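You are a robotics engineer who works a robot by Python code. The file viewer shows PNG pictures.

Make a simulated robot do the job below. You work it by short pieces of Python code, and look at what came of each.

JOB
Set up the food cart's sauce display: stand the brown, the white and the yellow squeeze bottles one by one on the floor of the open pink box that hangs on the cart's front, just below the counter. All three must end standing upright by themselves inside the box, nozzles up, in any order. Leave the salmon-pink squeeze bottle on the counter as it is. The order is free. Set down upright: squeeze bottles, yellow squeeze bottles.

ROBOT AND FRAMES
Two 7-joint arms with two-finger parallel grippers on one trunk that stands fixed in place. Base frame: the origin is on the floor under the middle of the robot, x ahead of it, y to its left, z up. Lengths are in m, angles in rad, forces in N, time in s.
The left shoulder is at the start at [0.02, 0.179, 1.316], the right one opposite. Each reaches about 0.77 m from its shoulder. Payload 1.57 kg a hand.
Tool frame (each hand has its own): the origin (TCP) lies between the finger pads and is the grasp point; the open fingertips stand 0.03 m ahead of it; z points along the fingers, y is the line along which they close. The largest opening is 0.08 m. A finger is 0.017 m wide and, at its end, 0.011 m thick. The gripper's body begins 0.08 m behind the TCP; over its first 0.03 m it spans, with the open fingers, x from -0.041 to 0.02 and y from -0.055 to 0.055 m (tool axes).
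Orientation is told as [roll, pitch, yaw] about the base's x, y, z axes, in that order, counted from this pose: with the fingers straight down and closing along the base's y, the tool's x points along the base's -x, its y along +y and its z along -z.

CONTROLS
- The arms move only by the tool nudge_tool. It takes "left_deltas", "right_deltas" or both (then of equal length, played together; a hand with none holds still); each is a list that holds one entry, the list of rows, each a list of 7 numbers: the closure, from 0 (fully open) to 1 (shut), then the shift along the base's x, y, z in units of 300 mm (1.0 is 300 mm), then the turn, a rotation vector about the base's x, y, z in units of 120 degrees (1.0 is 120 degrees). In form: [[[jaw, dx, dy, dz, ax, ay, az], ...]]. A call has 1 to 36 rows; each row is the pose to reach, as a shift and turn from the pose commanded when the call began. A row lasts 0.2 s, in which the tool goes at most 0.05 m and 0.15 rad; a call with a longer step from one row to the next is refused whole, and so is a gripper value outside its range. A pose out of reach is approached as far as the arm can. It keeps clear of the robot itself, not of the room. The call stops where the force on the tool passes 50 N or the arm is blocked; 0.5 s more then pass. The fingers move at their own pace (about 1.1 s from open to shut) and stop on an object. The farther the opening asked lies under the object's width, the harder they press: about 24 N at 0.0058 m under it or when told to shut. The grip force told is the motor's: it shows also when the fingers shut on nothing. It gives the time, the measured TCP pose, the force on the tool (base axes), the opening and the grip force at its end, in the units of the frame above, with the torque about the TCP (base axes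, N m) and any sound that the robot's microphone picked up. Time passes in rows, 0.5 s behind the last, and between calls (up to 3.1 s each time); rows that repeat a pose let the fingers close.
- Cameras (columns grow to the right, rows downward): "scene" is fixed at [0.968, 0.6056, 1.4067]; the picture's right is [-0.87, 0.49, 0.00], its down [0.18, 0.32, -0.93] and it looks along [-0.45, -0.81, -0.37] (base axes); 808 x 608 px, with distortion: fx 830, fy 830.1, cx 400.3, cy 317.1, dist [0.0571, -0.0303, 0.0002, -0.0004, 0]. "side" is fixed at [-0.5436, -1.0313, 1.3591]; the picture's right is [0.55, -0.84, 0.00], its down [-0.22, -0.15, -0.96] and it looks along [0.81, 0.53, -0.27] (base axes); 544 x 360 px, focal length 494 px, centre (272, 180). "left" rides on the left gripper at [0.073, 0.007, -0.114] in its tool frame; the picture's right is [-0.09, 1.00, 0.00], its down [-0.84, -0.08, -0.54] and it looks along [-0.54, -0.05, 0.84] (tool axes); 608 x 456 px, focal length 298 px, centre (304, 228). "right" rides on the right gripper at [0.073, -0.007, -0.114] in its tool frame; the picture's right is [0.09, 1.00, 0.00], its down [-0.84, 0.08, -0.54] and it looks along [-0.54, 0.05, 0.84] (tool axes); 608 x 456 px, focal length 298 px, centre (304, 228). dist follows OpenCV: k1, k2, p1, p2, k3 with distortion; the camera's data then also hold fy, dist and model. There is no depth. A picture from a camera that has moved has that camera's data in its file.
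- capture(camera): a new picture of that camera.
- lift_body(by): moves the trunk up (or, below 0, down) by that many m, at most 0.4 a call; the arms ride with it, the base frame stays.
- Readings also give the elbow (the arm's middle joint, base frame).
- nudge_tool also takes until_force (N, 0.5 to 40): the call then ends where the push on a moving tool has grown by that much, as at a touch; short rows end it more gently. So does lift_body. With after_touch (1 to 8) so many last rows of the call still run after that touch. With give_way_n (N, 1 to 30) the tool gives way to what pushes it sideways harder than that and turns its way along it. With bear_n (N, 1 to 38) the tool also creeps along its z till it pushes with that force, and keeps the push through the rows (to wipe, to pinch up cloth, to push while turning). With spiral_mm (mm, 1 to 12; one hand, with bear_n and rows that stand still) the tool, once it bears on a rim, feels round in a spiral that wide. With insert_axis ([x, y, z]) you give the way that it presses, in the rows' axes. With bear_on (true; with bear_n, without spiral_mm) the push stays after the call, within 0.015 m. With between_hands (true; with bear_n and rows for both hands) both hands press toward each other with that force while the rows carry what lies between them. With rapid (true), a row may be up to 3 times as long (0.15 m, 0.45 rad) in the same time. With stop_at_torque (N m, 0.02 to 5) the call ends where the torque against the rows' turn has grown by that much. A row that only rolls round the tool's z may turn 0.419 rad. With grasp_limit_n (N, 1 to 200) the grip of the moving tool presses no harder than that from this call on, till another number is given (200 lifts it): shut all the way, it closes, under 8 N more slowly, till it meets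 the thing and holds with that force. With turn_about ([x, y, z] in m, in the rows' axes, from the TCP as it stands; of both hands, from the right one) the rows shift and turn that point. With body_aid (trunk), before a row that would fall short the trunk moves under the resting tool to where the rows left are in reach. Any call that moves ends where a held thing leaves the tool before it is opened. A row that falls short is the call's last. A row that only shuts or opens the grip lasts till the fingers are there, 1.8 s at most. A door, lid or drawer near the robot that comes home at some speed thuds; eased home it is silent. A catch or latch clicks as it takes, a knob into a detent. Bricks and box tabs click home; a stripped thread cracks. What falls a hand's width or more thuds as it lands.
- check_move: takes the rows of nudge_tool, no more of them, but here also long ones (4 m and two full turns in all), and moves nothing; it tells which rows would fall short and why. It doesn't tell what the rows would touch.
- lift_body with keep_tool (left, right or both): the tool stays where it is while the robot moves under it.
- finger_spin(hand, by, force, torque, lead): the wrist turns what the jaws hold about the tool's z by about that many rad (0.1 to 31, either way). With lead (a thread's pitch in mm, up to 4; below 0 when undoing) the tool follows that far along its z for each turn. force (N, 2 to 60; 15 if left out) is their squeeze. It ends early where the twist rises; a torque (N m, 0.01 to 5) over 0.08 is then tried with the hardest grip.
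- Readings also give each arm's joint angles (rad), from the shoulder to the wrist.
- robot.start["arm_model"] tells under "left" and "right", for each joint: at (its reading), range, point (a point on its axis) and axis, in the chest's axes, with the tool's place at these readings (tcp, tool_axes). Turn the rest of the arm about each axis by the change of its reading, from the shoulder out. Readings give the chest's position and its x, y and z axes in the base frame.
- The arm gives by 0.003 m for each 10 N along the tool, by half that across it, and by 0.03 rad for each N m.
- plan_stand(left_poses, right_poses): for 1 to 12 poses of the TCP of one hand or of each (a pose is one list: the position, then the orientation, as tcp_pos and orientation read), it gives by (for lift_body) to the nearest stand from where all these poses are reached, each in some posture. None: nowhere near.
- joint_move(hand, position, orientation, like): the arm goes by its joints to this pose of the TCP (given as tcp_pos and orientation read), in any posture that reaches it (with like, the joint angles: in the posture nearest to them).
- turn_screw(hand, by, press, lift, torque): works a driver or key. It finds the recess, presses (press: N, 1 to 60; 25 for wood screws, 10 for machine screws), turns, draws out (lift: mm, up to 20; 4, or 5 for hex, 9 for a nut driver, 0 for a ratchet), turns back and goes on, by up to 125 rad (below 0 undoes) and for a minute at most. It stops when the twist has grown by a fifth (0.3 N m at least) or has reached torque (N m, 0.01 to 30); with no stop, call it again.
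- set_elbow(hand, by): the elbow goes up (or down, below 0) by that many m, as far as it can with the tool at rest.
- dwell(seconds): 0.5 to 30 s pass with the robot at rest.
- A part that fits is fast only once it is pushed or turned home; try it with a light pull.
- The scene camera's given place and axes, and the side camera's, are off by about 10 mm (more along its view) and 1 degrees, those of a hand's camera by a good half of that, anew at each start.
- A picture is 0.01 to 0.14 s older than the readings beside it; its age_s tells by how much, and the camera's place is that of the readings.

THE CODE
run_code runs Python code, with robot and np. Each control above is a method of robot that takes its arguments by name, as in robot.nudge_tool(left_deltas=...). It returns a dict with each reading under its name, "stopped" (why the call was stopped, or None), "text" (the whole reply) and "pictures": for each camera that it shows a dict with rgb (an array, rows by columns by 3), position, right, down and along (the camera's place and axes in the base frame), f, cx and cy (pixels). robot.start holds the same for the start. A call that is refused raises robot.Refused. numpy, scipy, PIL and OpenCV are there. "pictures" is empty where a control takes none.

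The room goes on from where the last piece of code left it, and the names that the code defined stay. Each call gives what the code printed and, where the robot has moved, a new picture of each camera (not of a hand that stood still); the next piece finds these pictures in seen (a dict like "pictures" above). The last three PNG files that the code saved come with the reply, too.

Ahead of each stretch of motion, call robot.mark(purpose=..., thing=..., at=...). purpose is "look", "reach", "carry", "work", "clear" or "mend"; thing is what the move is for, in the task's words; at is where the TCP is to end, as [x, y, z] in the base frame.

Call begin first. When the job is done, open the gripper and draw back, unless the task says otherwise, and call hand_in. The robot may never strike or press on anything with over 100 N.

Request:
begin()

```text
The code runs in /workdir/runs/start0.
t: 0.0
left_tcp_pos: [0.3963, -0.055, 1.2317]
left_orientation: [-0.001, -0.001, 0.0]
left_force: [0.8, 0.8, 0.2]
left_ft_torque: [0.01, -0.01, -0.03]
left_finger_gap: 0.0802
left_grip_force: 0.0
left_joint angles: [1.751, 0.134, -1.381, 1.424, -1.421, 1.806, -1.817]
left_elbow: [0.3087, 0.1891, 1.3745]
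right_tcp_pos: [0.2567, -0.3837, 1.2124]
right_orientation: [0.001, -0.001, 0.001]
right_force: [0.0, 0.5, 0.2]
right_ft_torque: [-0.02, -0.02, -0.02]
right_finger_gap: 0.08
right_grip_force: 0.1
right_joint angles: [0.3, 2.217, -0.37, 2.091, 2.117, -1.281, 0.218]
right_elbow: [-0.0026, -0.418, 1.4832]
trunk travel left (down, up): [-0.369, 0.201]
chest position: [-0.0, -0.0008, 1.316]
chest axes: [[1.0, 0.0002, 0.0], [-0.0002, 1.0, 0.0], [0.0, 0.0, 1.0]]
at 0 s; pictures: scene, right, left, side
```

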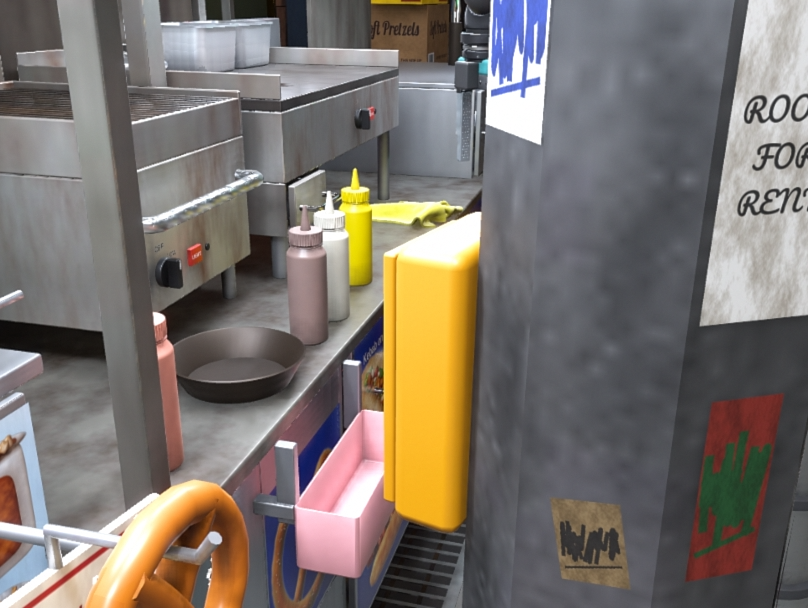

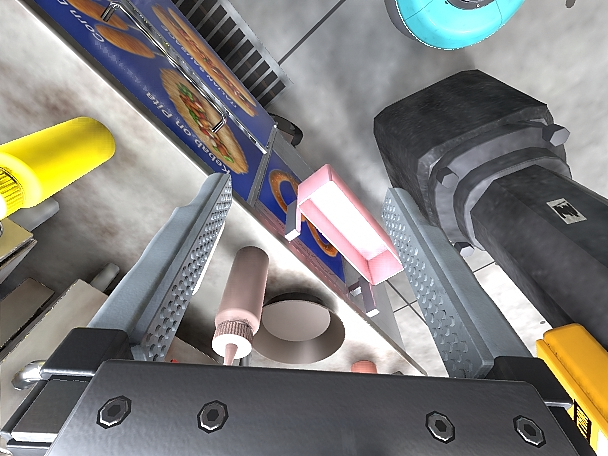

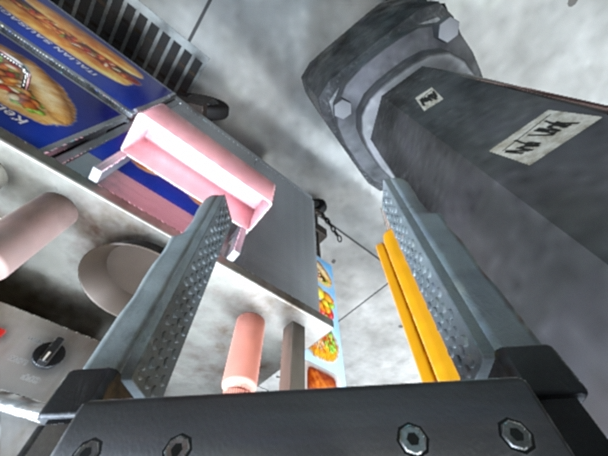

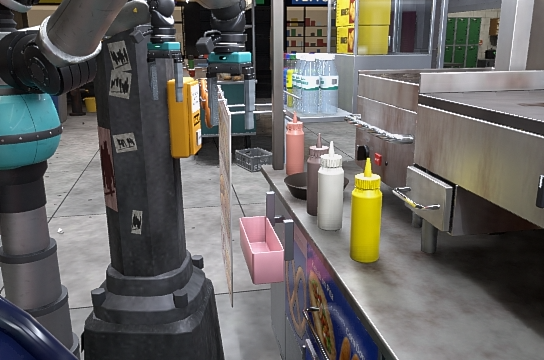

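```python
import pickle, os
from PIL import Image
S=robot.start
print(S.keys())
for k,v in S['pictures'].items():
    print(k,{a:(np.round(b,4).tolist() if a not in('rgb','model') else getattr(b,'shape',b)) for a,b in v.items()})
    Image.fromarray(v['rgb']).save(f's0_{k}.png')
print(S['arm_model'])
print(S['text'])
for k in ['side','scene']:
    im=Image.fromarray(S['pictures'][k]['rgb']); im.resize((im.width*3 if k=='side' else im.width*2,im.height*3 if k=='side' else im.height*2),Image.LANCZOS).save(f'big_{k}.png')
```

```text
dict_keys(['stopped', 'text', 't', 'left_tcp_pos', 'left_orientation', 'left_force', 'left_ft_torque', 'left_finger_gap', 'left_grip_force', 'left_joint angles', 'left_elbow', 'right_tcp_pos', 'right_orientation', 'right_force', 'right_ft_torque', 'right_finger_gap', 'right_grip_force', 'right_joint angles', 'right_elbow', 'trunk travel left (down, up)', 'chest position', 'chest axes', 'pictures', 'arm_model'])
scene {'position': [0.968, 0.6056, 1.4067], 'right': [-0.8723, 0.4889, 0.0], 'down': [0.1794, 0.3201, -0.9302], 'along': [-0.4548, -0.8115, -0.367], 'f': 830.0, 'cx': 400.3, 'cy': 317.1, 'fy': 830.1, 'dist': [0.0571, -0.0303, 0.0002, -0.0004, 0.0], 'model': 'radial', 'age_s': 0.138, 'rgb': (608, 808, 3)}
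right {'position': [0.1825, -0.3924, 1.3246], 'right': [-0.0926, 0.9957, 0.0014], 'down': [0.8366, 0.0771, 0.5424], 'along': [0.5399, 0.0514, -0.8401], 'f': 297.7, 'cx': 304.0, 'cy': 228.0, 'age_s': 0.111, 'rgb': (456, 608, 3)}
left {'position': [0.3235, -0.0477, 1.3434], 'right': [0.0929, 0.9957, 0.0009], 'down': [0.837, -0.0785, 0.5415], 'along': [0.5392, -0.0496, -0.8406], 'f': 297.7, 'cx': 304.0, 'cy': 228.0, 'age_s': 0.131, 'rgb': (456, 608, 3)}
side {'position': [-0.5436, -1.0313, 1.3591], 'right': [0.5495, -0.8355, 0.0], 'down': [-0.2218, -0.1459, -0.9641], 'along': [0.8055, 0.5298, -0.2654], 'f': 494.5, 'cx': 272.0, 'cy': 180.0, 'age_s': 0.132, 'rgb': (360, 544, 3)}
{'left': {'at': [1.75091, 0.13509, -1.38003, 1.42489, -1.42087, 1.80676, -1.81636], 'range': [[-1.15192, 2.96706], [-0.40143, 2.56563], [-2.56563, 2.56563], [0.03491, 2.51327], [-2.86234, 2.86234], [-2.00713, 2.00713], [-3.00197, 3.00197]], 'point': [[0.02, 0.1132, 0.0], [0.02, 0.1792, 0.0], [0.1052, 0.191, 0.0155], [0.3066, 0.1909, 0.0576], [0.3539, 0.1176, 0.0819], [0.3972, -0.0548, 0.1246], [0.3972, -0.0548, 0.0696]], 'axis': [[0.0, -1.0, 0.0], [-0.1791, 0.0, 0.9838], [-0.9749, -0.1347, -0.1775], [0.201, -0.1879, -0.9614], [-0.2368, 0.943, -0.2338], [0.9699, 0.2435, -0.0001], [0.0001, 0.0, 1.0]], 'slides': [False, False, False, False, False, False, False], 'tcp': [0.3971, -0.0548, -0.0854], 'tool_axes': [[-1.0, -0.0004, 0.0001], [-0.0004, 1.0, 0.0], [-0.0001, 0.0, -1.0]]}, 'right': {'at': [0.30072, 2.21587, -0.37036, 2.09073, 2.11778, -1.2809, 0.21869], 'range': [[-1.15192, 2.96706], [-0.40143, 2.56563], [-2.56563, 2.56563], [0.03491, 2.51327], [-2.86234, 2.86234], [-2.00713, 2.00713], [-3.00197, 3.00197]], 'point': [[0.02, -0.1132, 0.0], [0.02, -0.1792, 0.0], [0.0044, -0.249, 0.0502], [-0.0042, -0.4181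, 0.1672], [0.0856, -0.4228, 0.1568], [0.2566, -0.3848, 0.1046], [0.2566, -0.3848, 0.0496]], 'axis': [[0.0, -1.0, 0.0], [-0.9551, 0.0, -0.2962], [-0.1781, -0.799, 0.5743], [0.1251, 0.5605, 0.8186], [0.9355, 0.2081, -0.2854], [0.2171, -0.9761, -0.0001], [0.0004, 0.0002, -1.0]], 'slides': [False, False, False, False, False, False, False], 'tcp': [0.2567, -0.3848, -0.1054], 'tool_axes': [[-1.0, -0.0002, -0.0004], [-0.0002, 1.0, 0.0002], [0.0004, 0.0002, -1.0]]}}
t: 0.0
left_tcp_pos: [0.3963, -0.055, 1.2317]
left_orientation: [-0.001, -0.001, 0.0]
left_force: [0.8, 0.8, 0.2]
left_ft_torque: [0.01, -0.01, -0.03]
left_finger_gap: 0.0802
left_grip_force: 0.0
left_joint angles: [1.751, 0.134, -1.381, 1.424, -1.421, 1.806, -1.817]
left_elbow: [0.3087, 0.1891, 1.3745]
right_tcp_pos: [0.2567, -0.3837, 1.2124]
right_orientation: [0.001, -0.001, 0.001]
right_force: [0.0, 0.5, 0.2]
right_ft_torque: [-0.02, -0.02, -0.02]
right_finger_gap: 0.08
right_grip_force: 0.1
right_joint angles: [0.3, 2.217, -0.37, 2.091, 2.117, -1.281, 0.218]
right_elbow: [-0.0026, -0.418, 1.4832]
trunk travel left (down, up): [-0.369, 0.201]
chest position: [-0.0, -0.0008, 1.316]
chest axes: [[1.0, 0.0002, 0.0], [-0.0002, 1.0, 0.0], [0.0, 0.0, 1.0]]
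at 0 s; pictures: s0_side.png, big_side.png, big_scene.png
```

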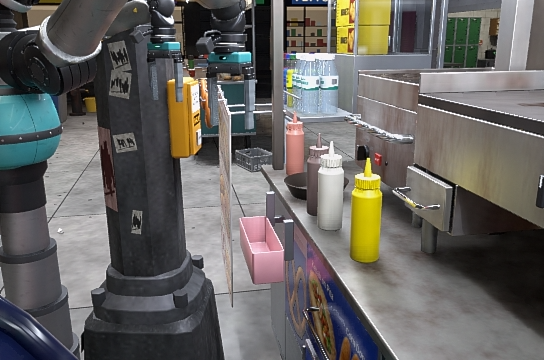

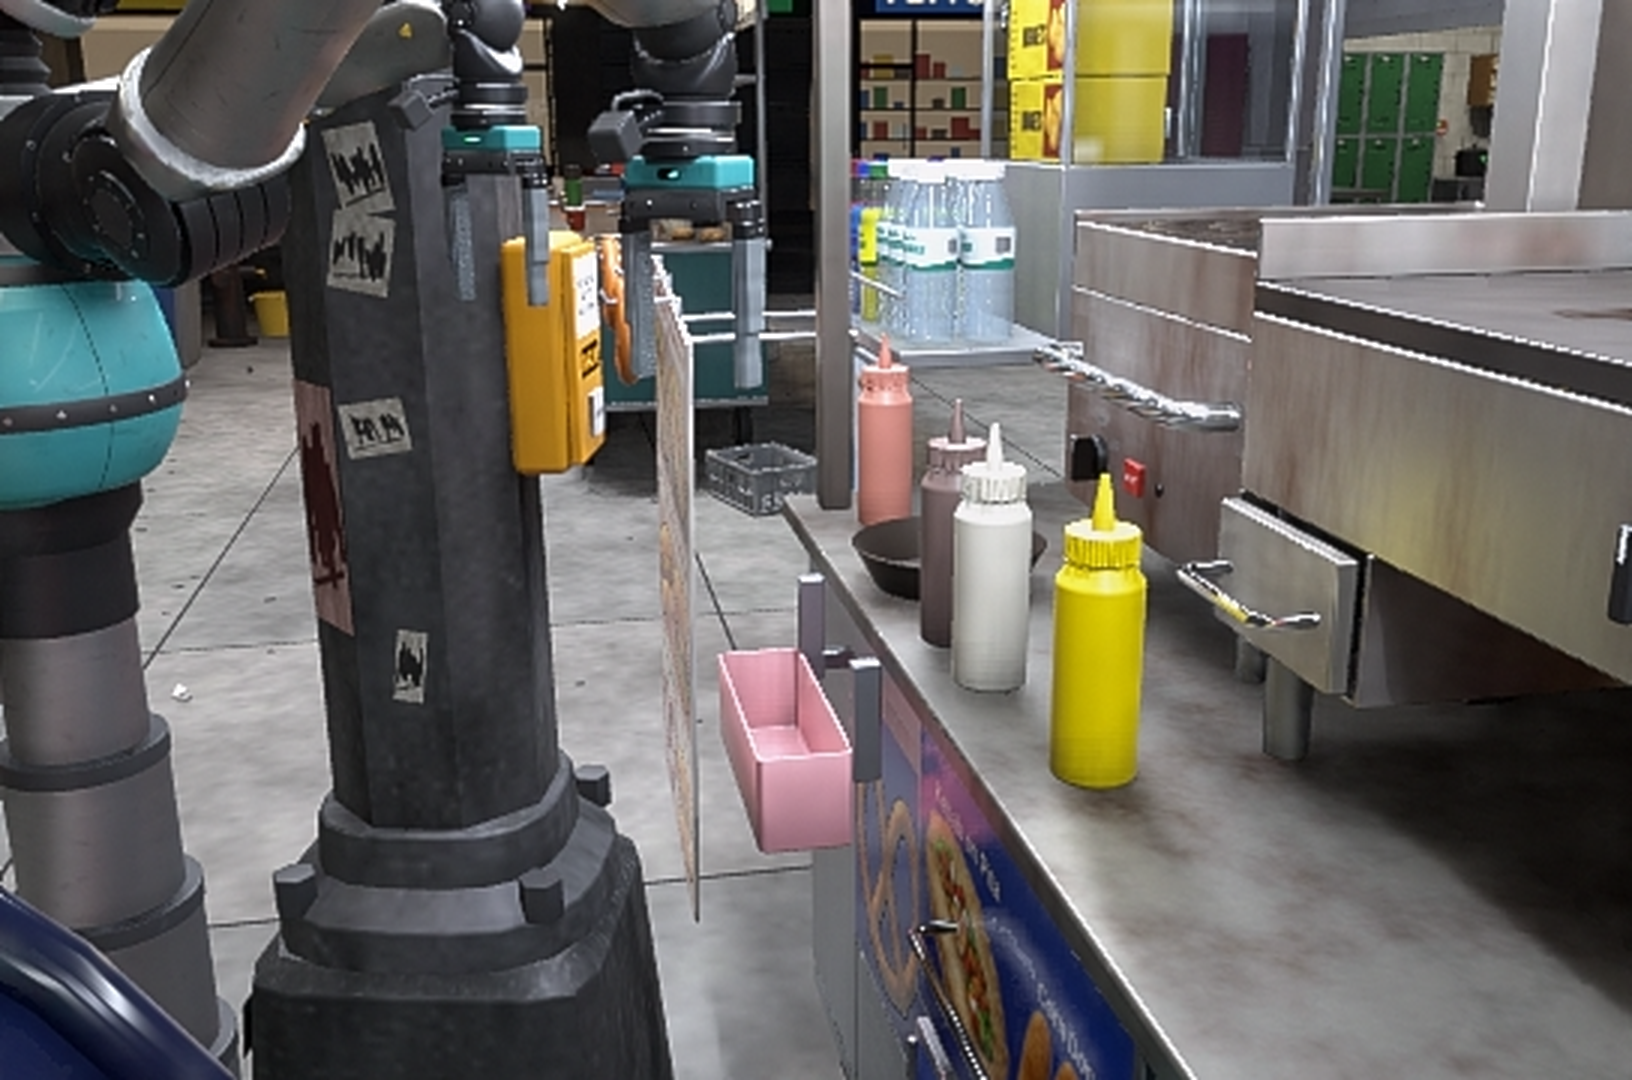

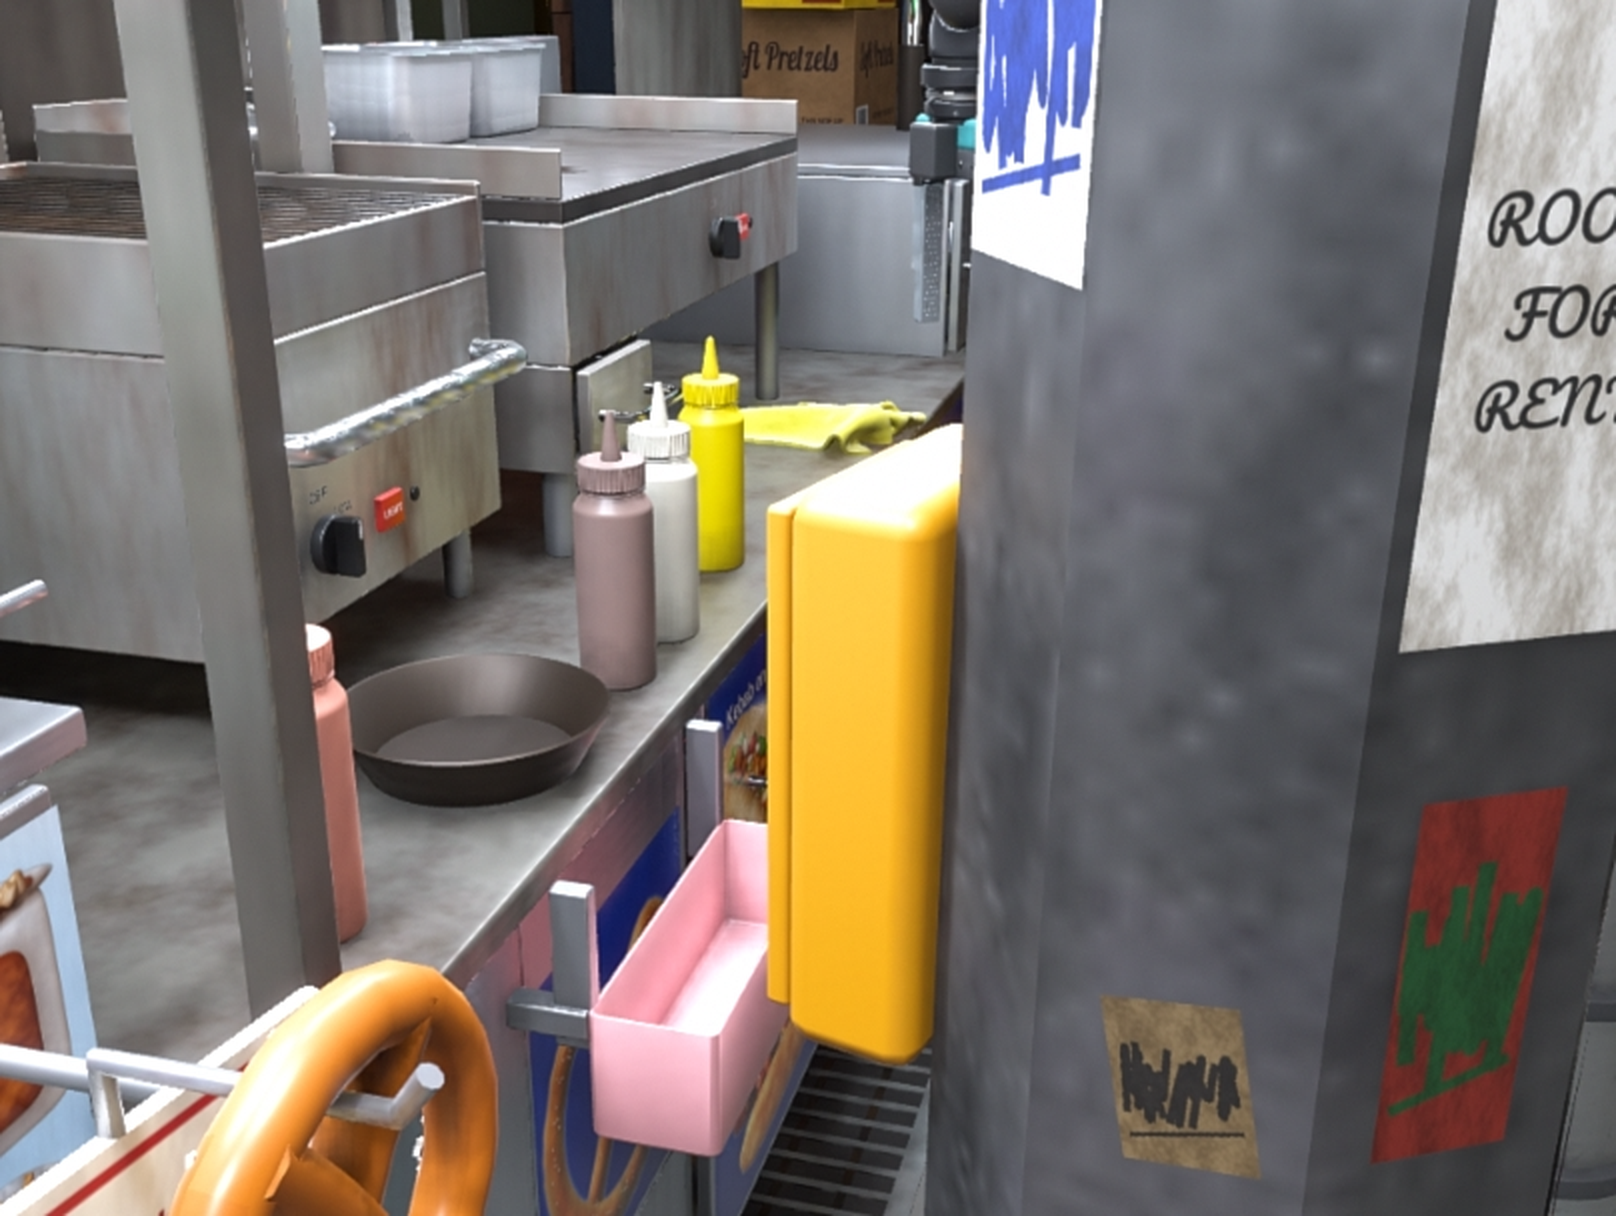

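```python
import cv2
P0=S['pictures']
def crop(pic,box,s,name,grid=True):
    im=Image.fromarray(pic['rgb'] if isinstance(pic,dict) else pic).crop(box)
    im=im.resize((im.width*s,im.height*s),Image.BICUBIC)
    from PIL import ImageDraw
    d=ImageDraw.Draw(im)
    if grid:
        st=10 if s>=6 else (20 if s>=4 else 50)
        for x in range((box[0]//st+1)*st,box[2],st):
            X=(x-box[0]+0.5)*s; d.line([(X,0),(X,8)],fill=(255,0,0)); d.text((X+2,8),str(x),fill=(255,0,0))
            for y in range((box[1]//st+1)*st,box[3],st):
                Y=(y-box[1]+0.5)*s; d.ellipse([X-1,Y-1,X+1,Y+1],fill=(0,255,0))
        for y in range((box[1]//st+1)*st,box[3],st):
            Y=(y-box[1]+0.5)*s; d.line([(0,Y),(8,Y)],fill=(255,0,0)); d.text((10,Y-4),str(y),fill=(255,0,0))
    im.save(name)
crop(P0['right'],(0,0,608,456),3,'a.png')
crop(P0['left'],(0,0,608,456),3,'b.png')
```

```text
at 0 s; pictures: a.png, b.png
```

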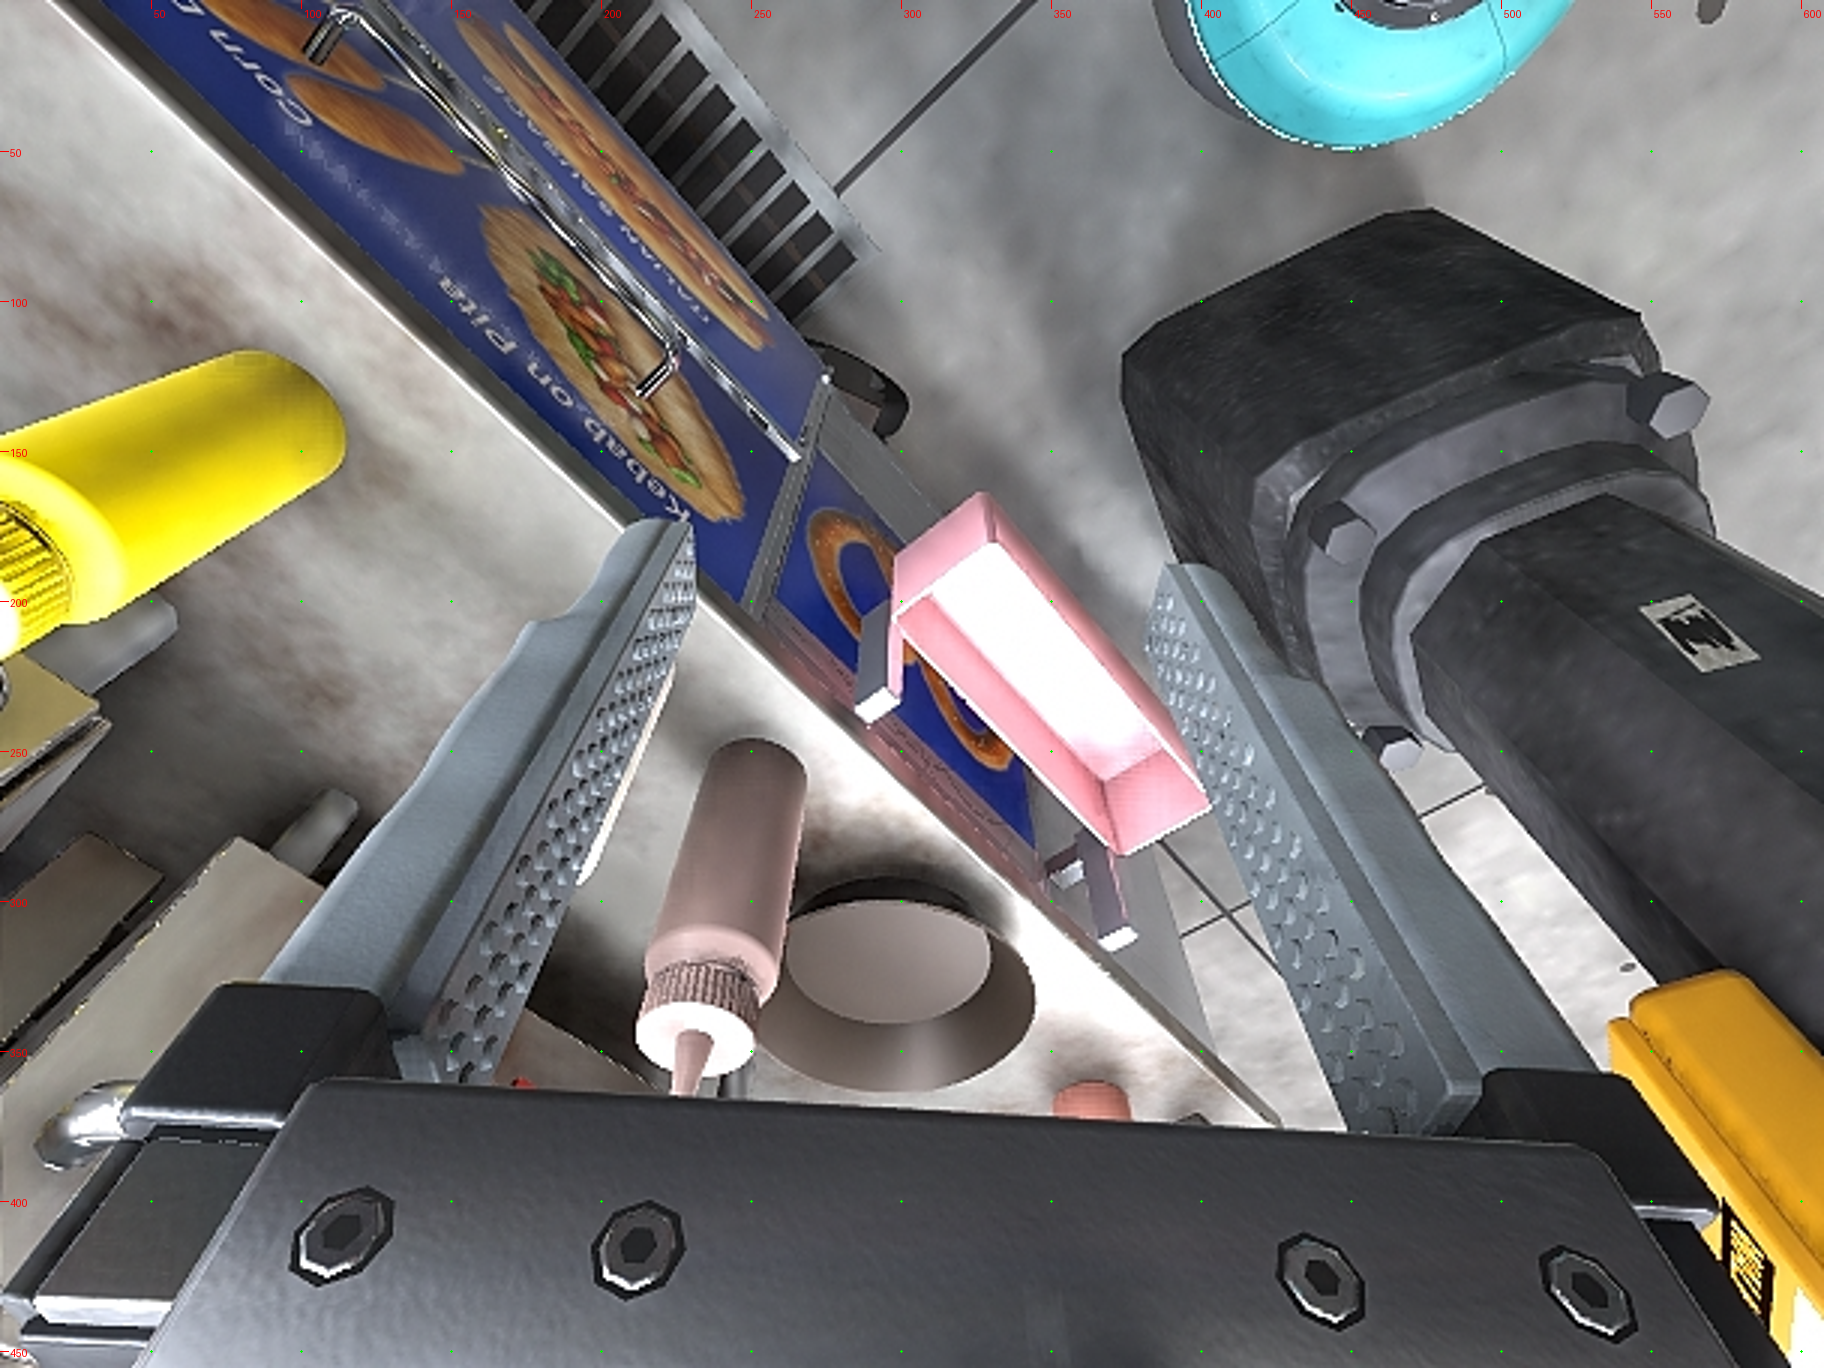

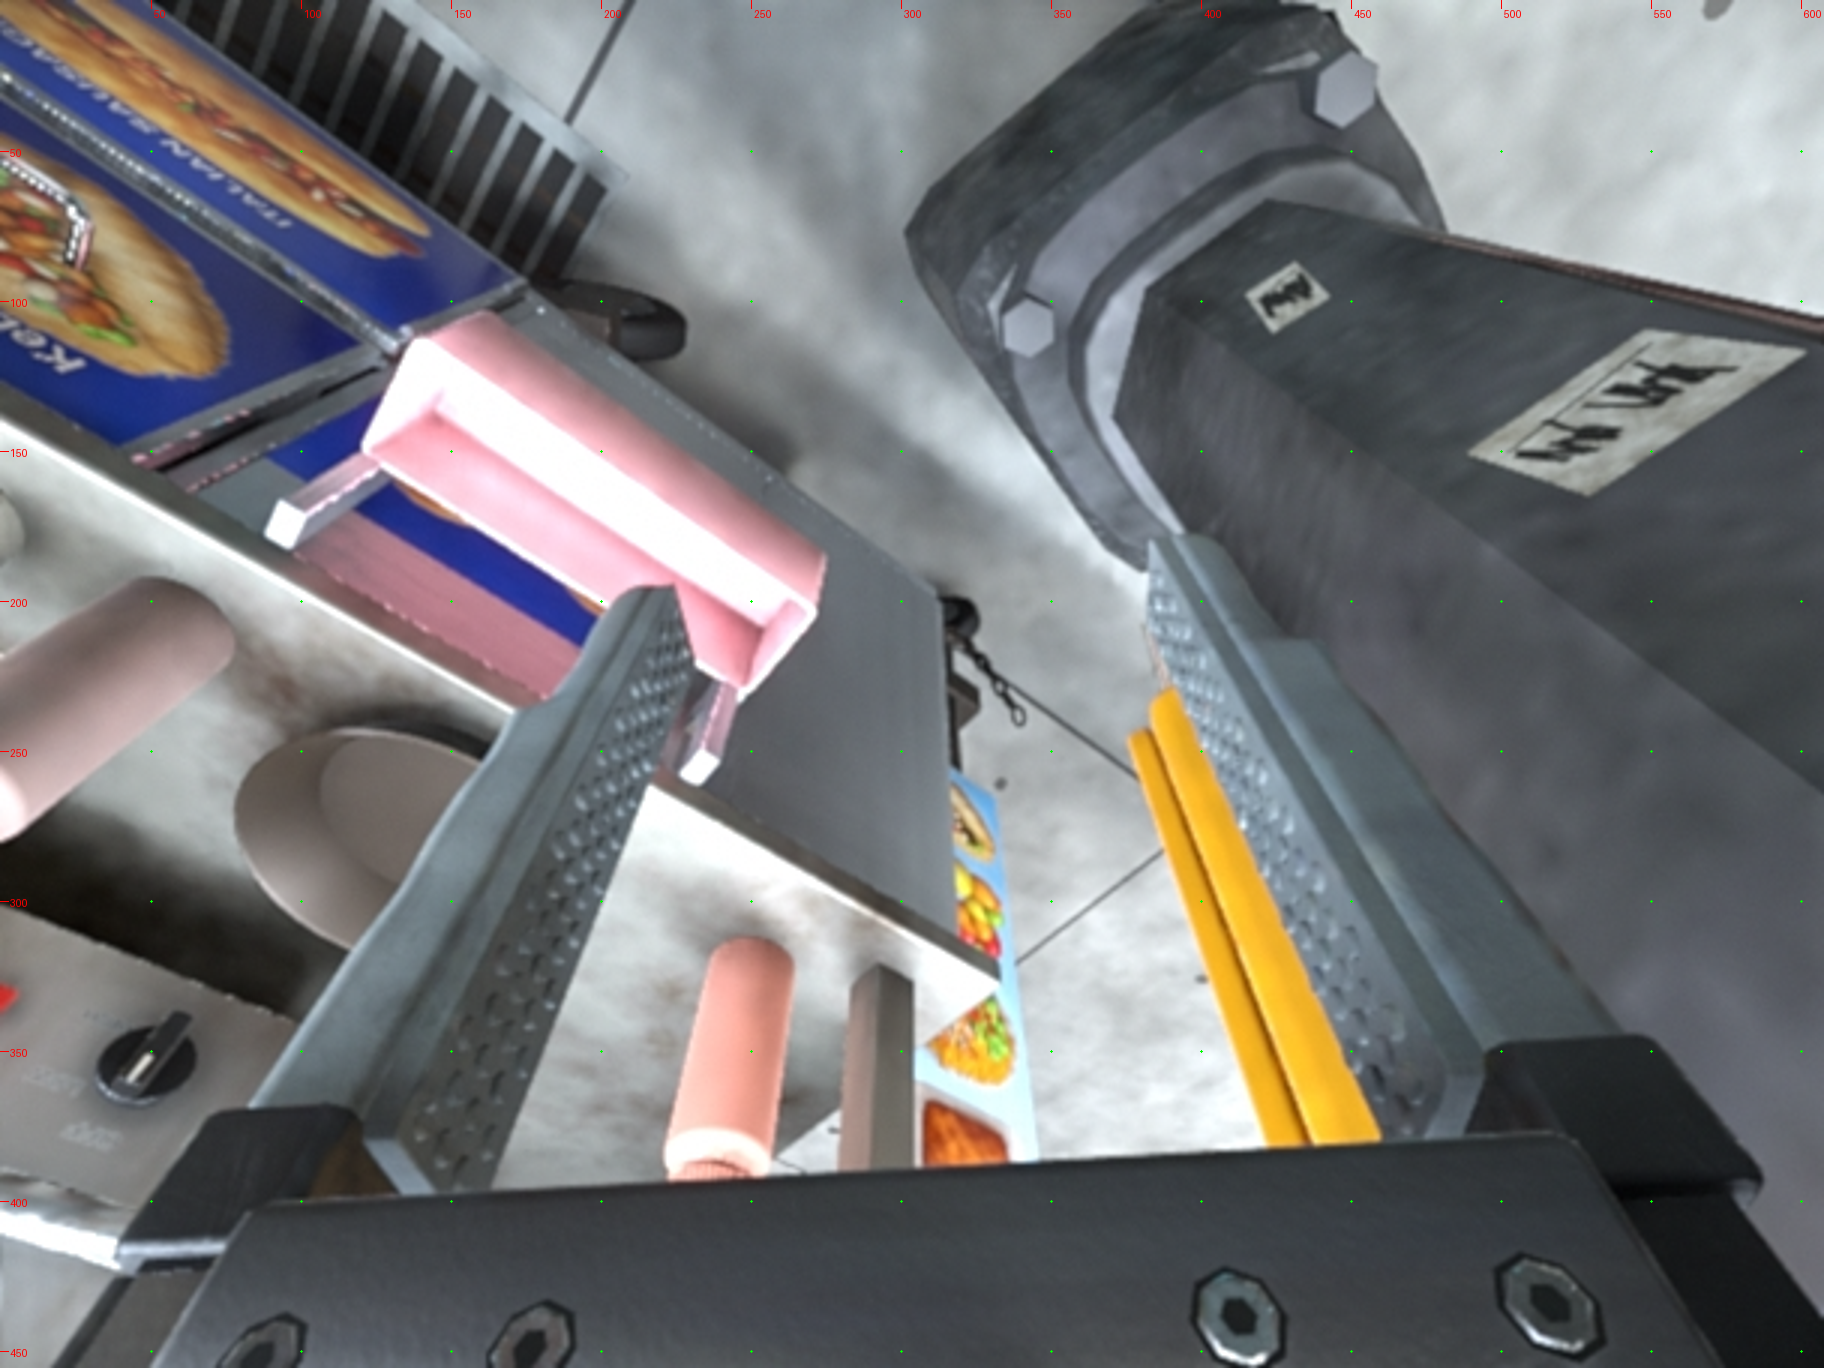

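```python
crop(P0['right'],(270,150,420,330),7,'a.png')
crop(P0['left'],(80,90,290,270),7,'b.png')
crop(P0['side'],(230,100,400,300),7,'c.png')
```

```text
at 0 s; pictures: a.png, b.png, c.png
```

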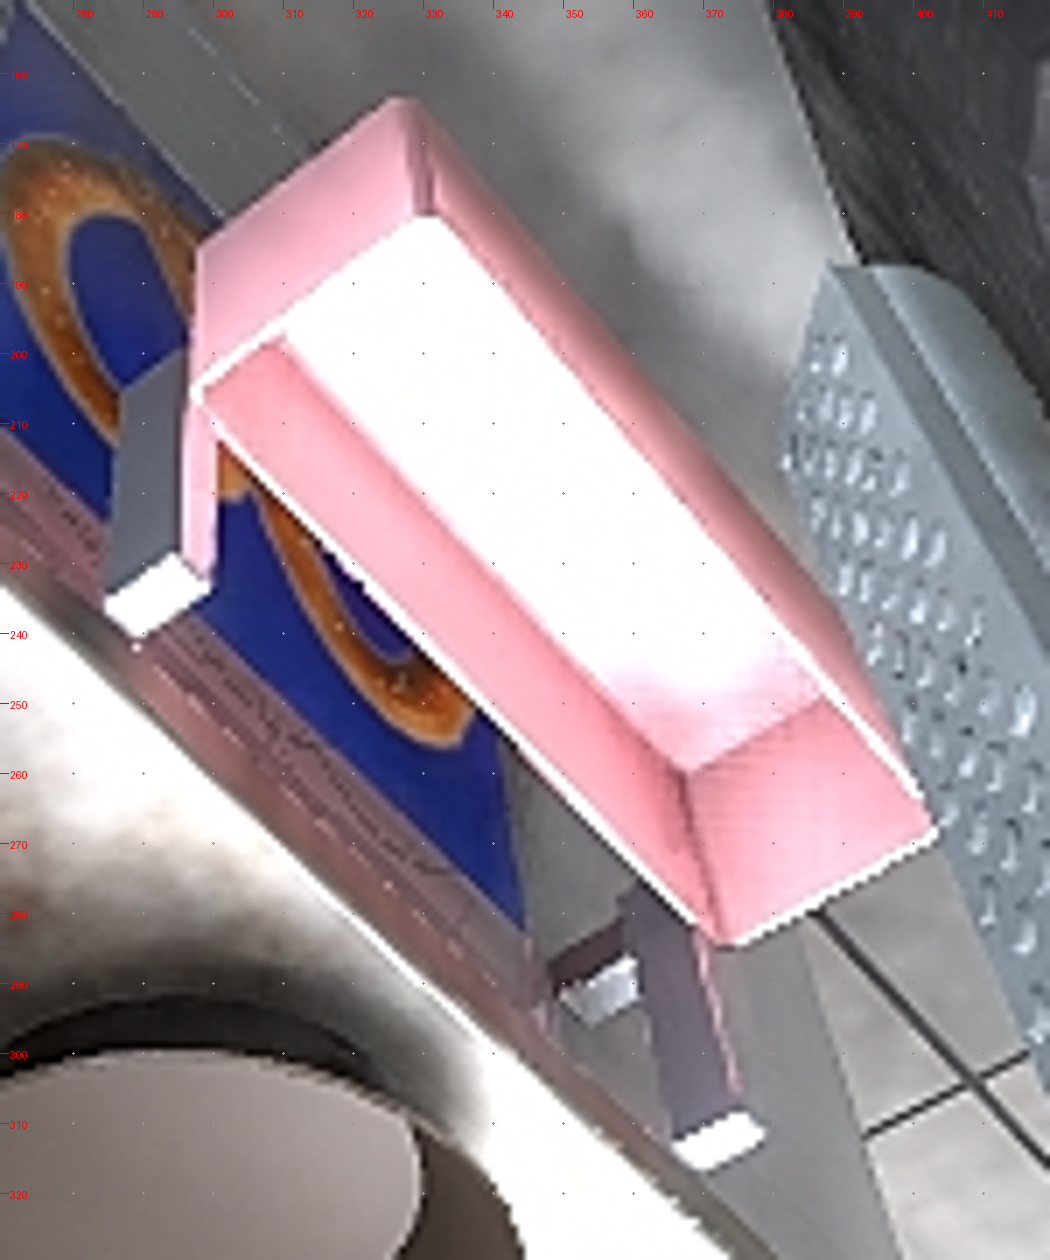

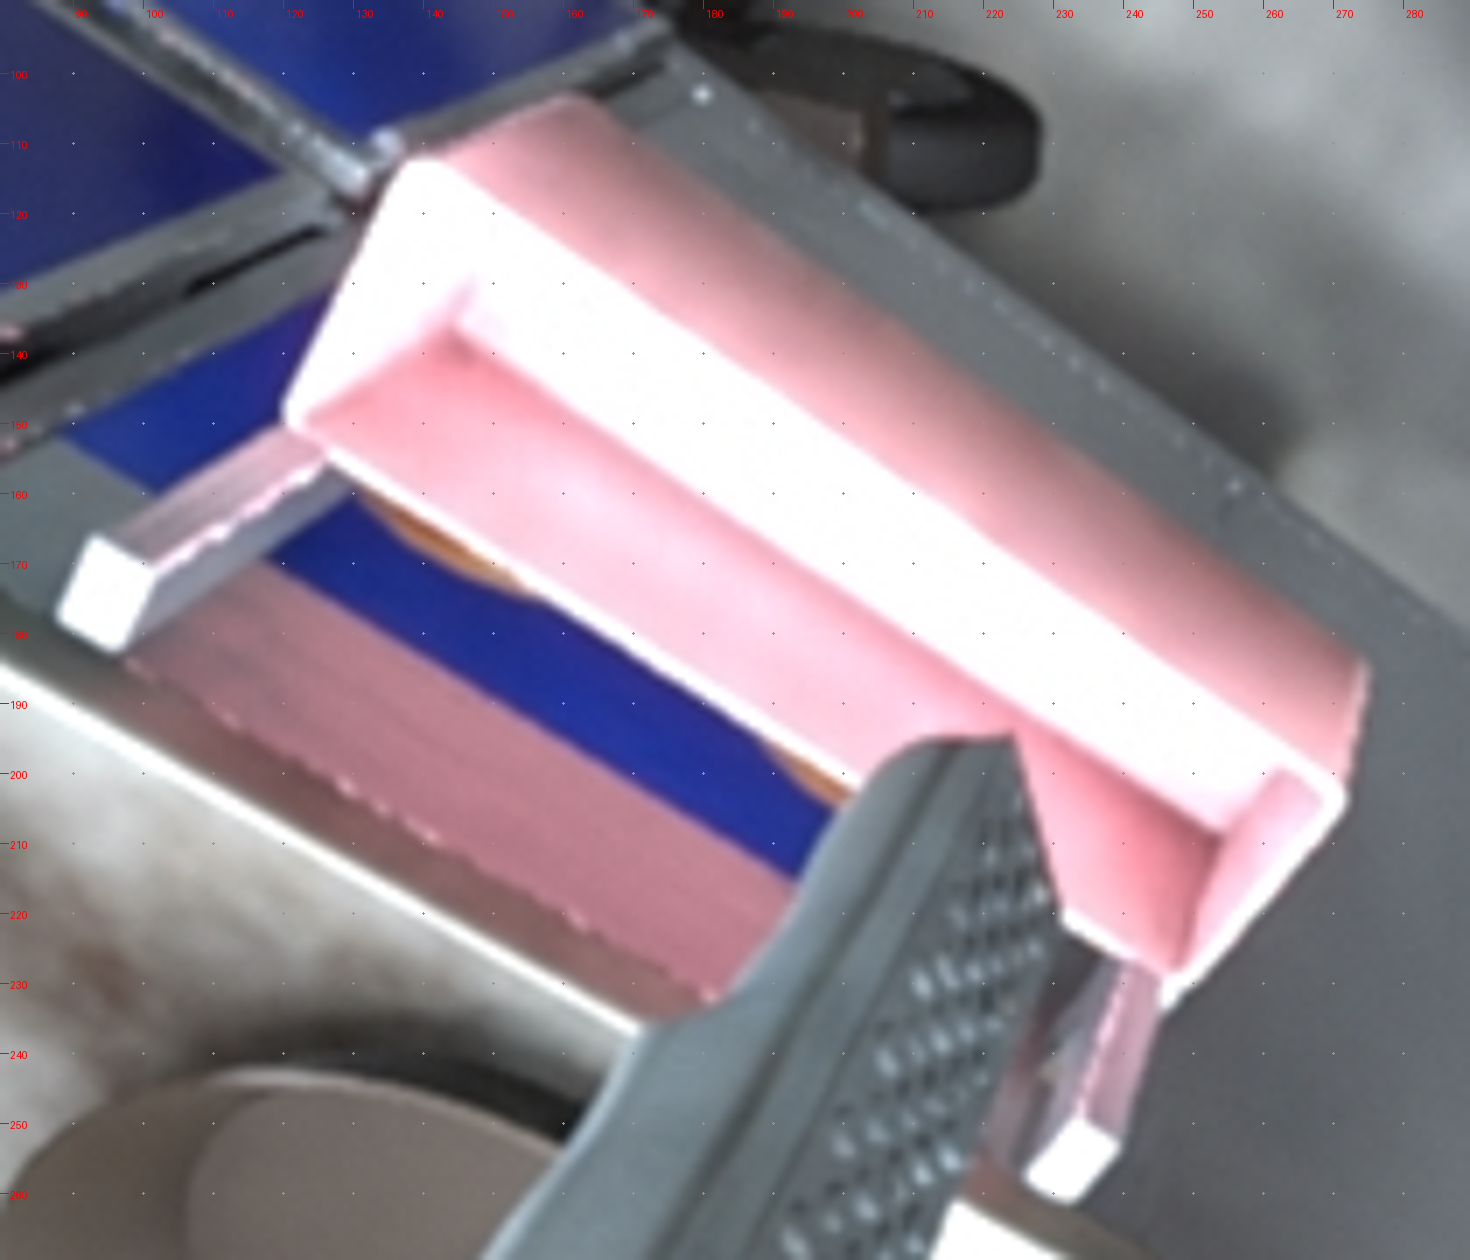

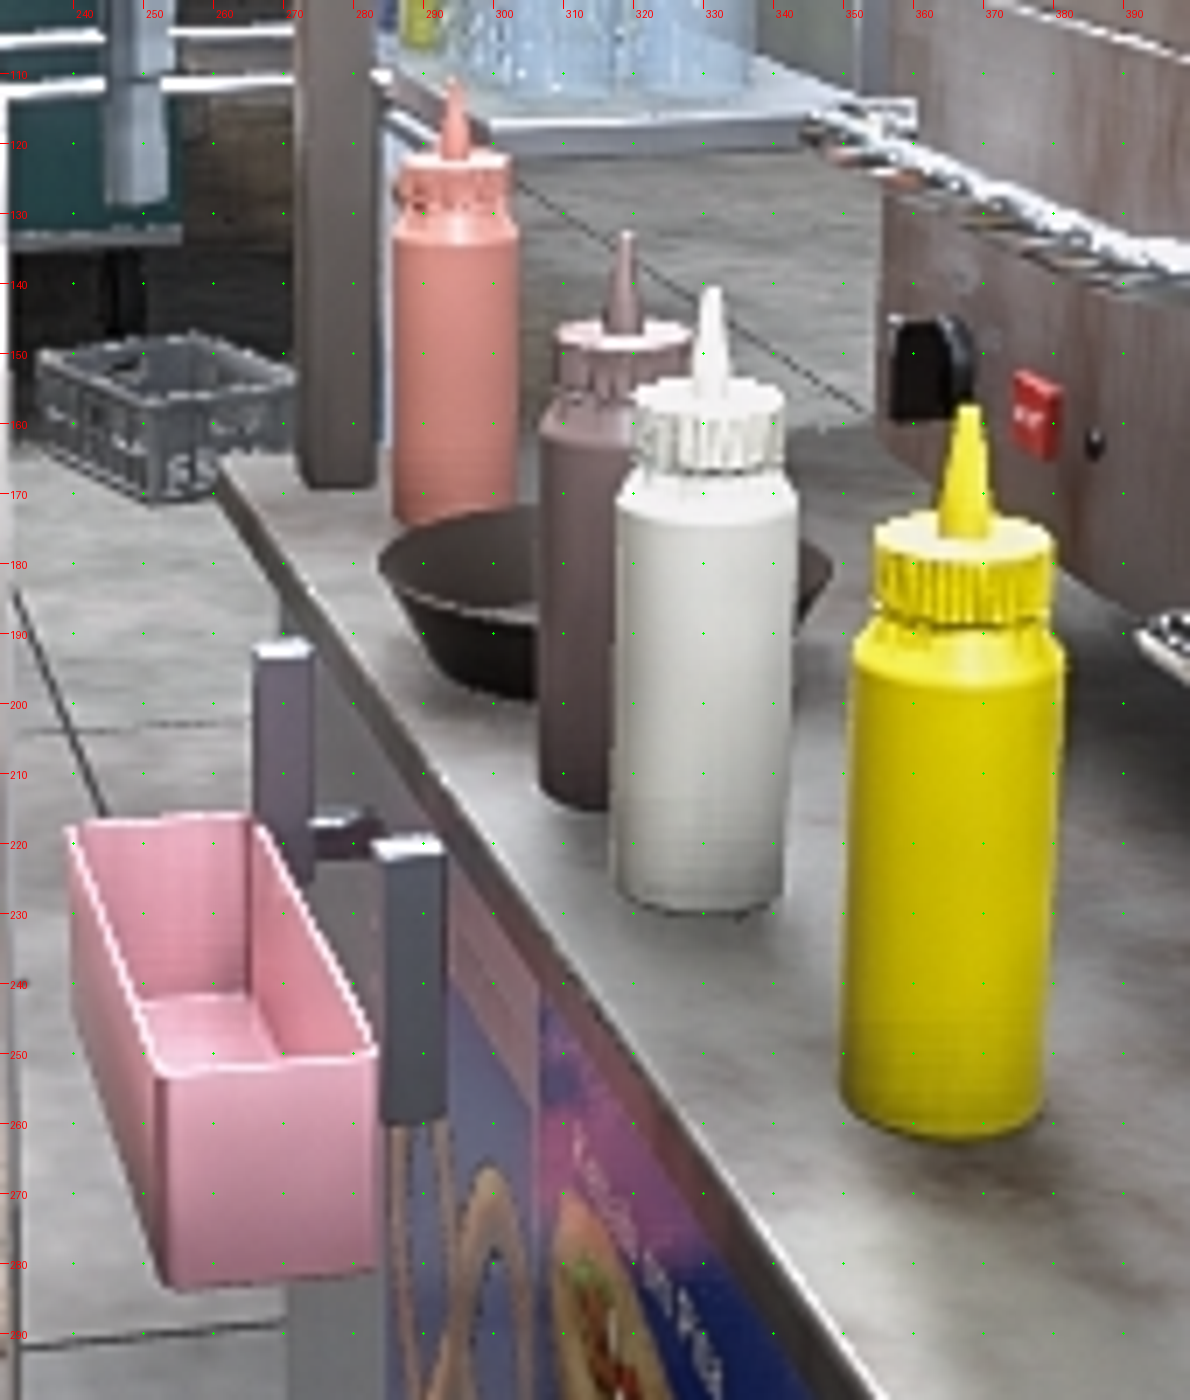

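```python
crop(P0['scene'],(240,345,420,590),6,'a.png')
crop(P0['scene'],(270,155,400,360),7,'b.png')
```

```text
at 0 s; pictures: a.png, b.png
```

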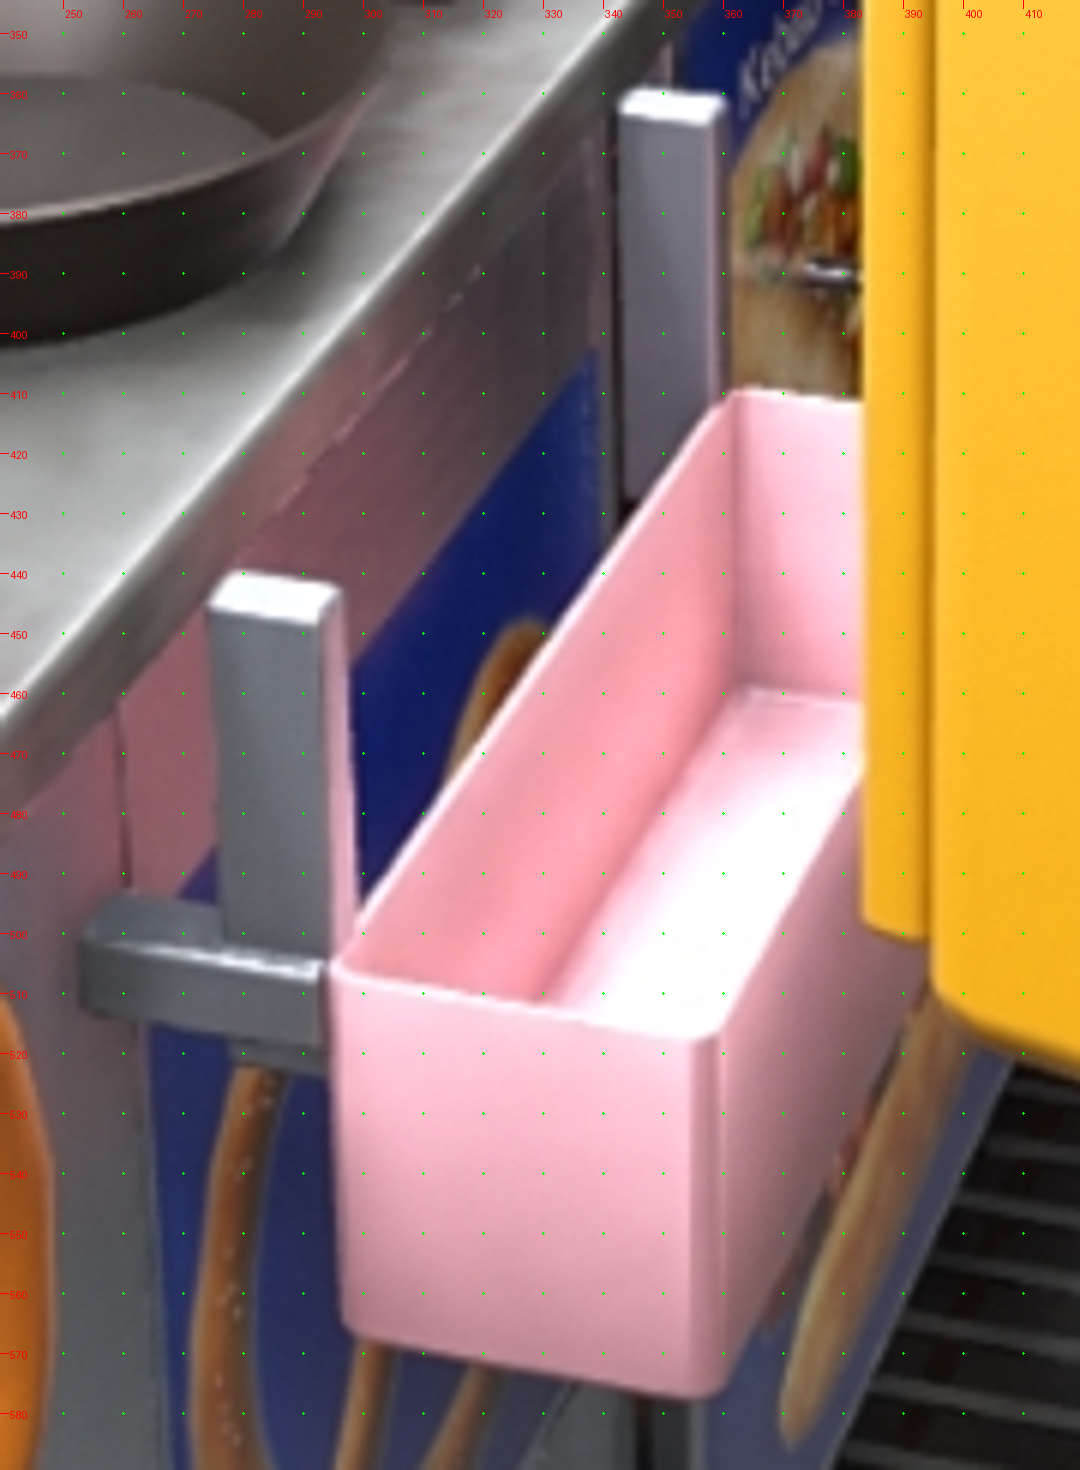

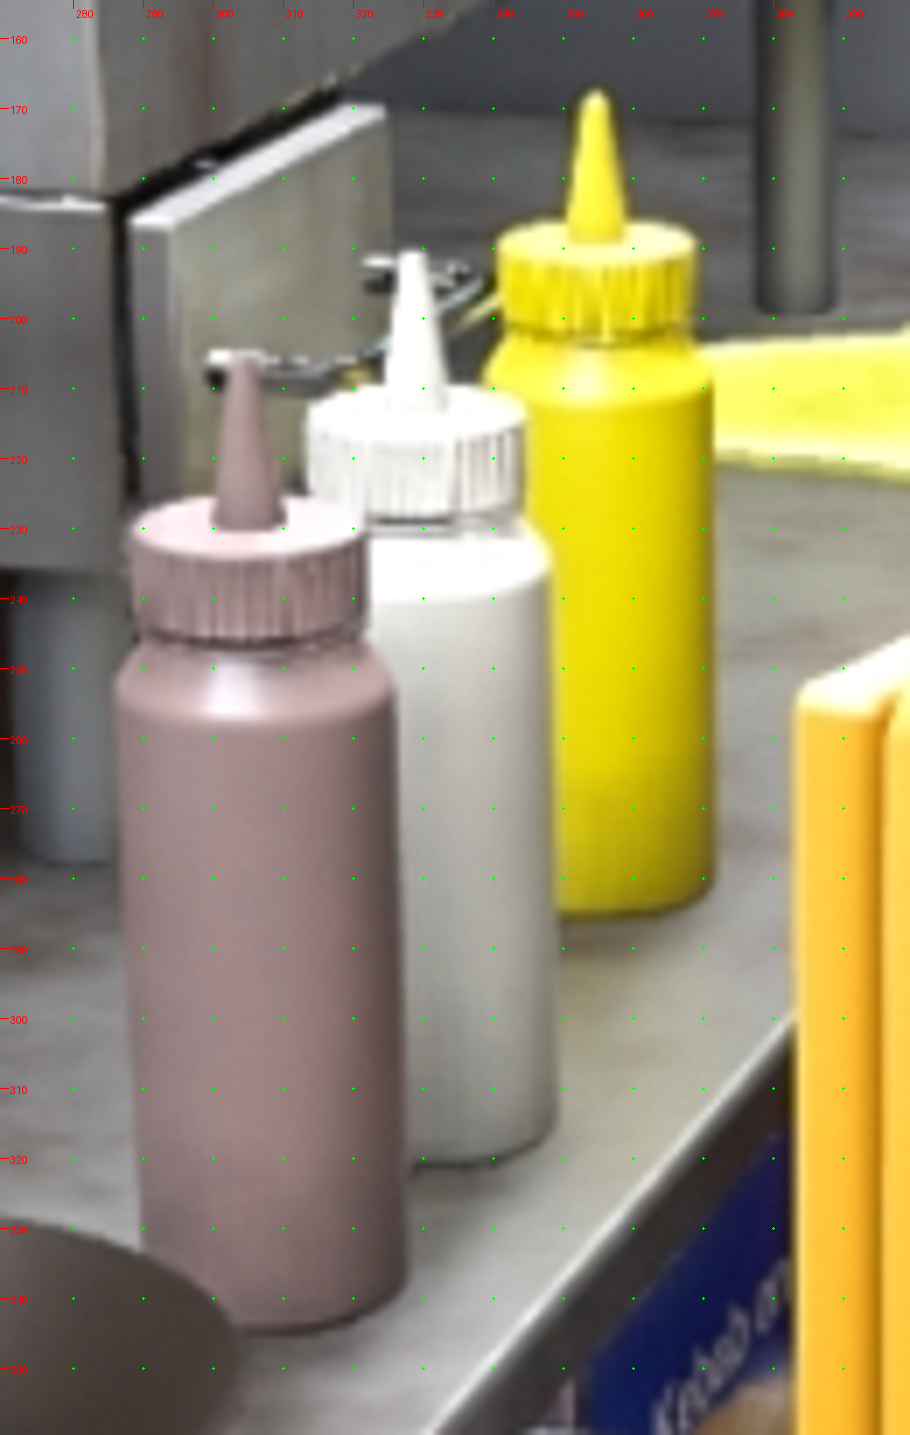

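```python
crop(P0['side'],(130,0,280,140),9,'a.png')
crop(P0['scene'],(430,0,520,180),7,'b.png')
crop(P0['right'],(190,230,300,380),8,'c.png')
```

```text
at 0 s; pictures: a.png, b.png, c.png
```

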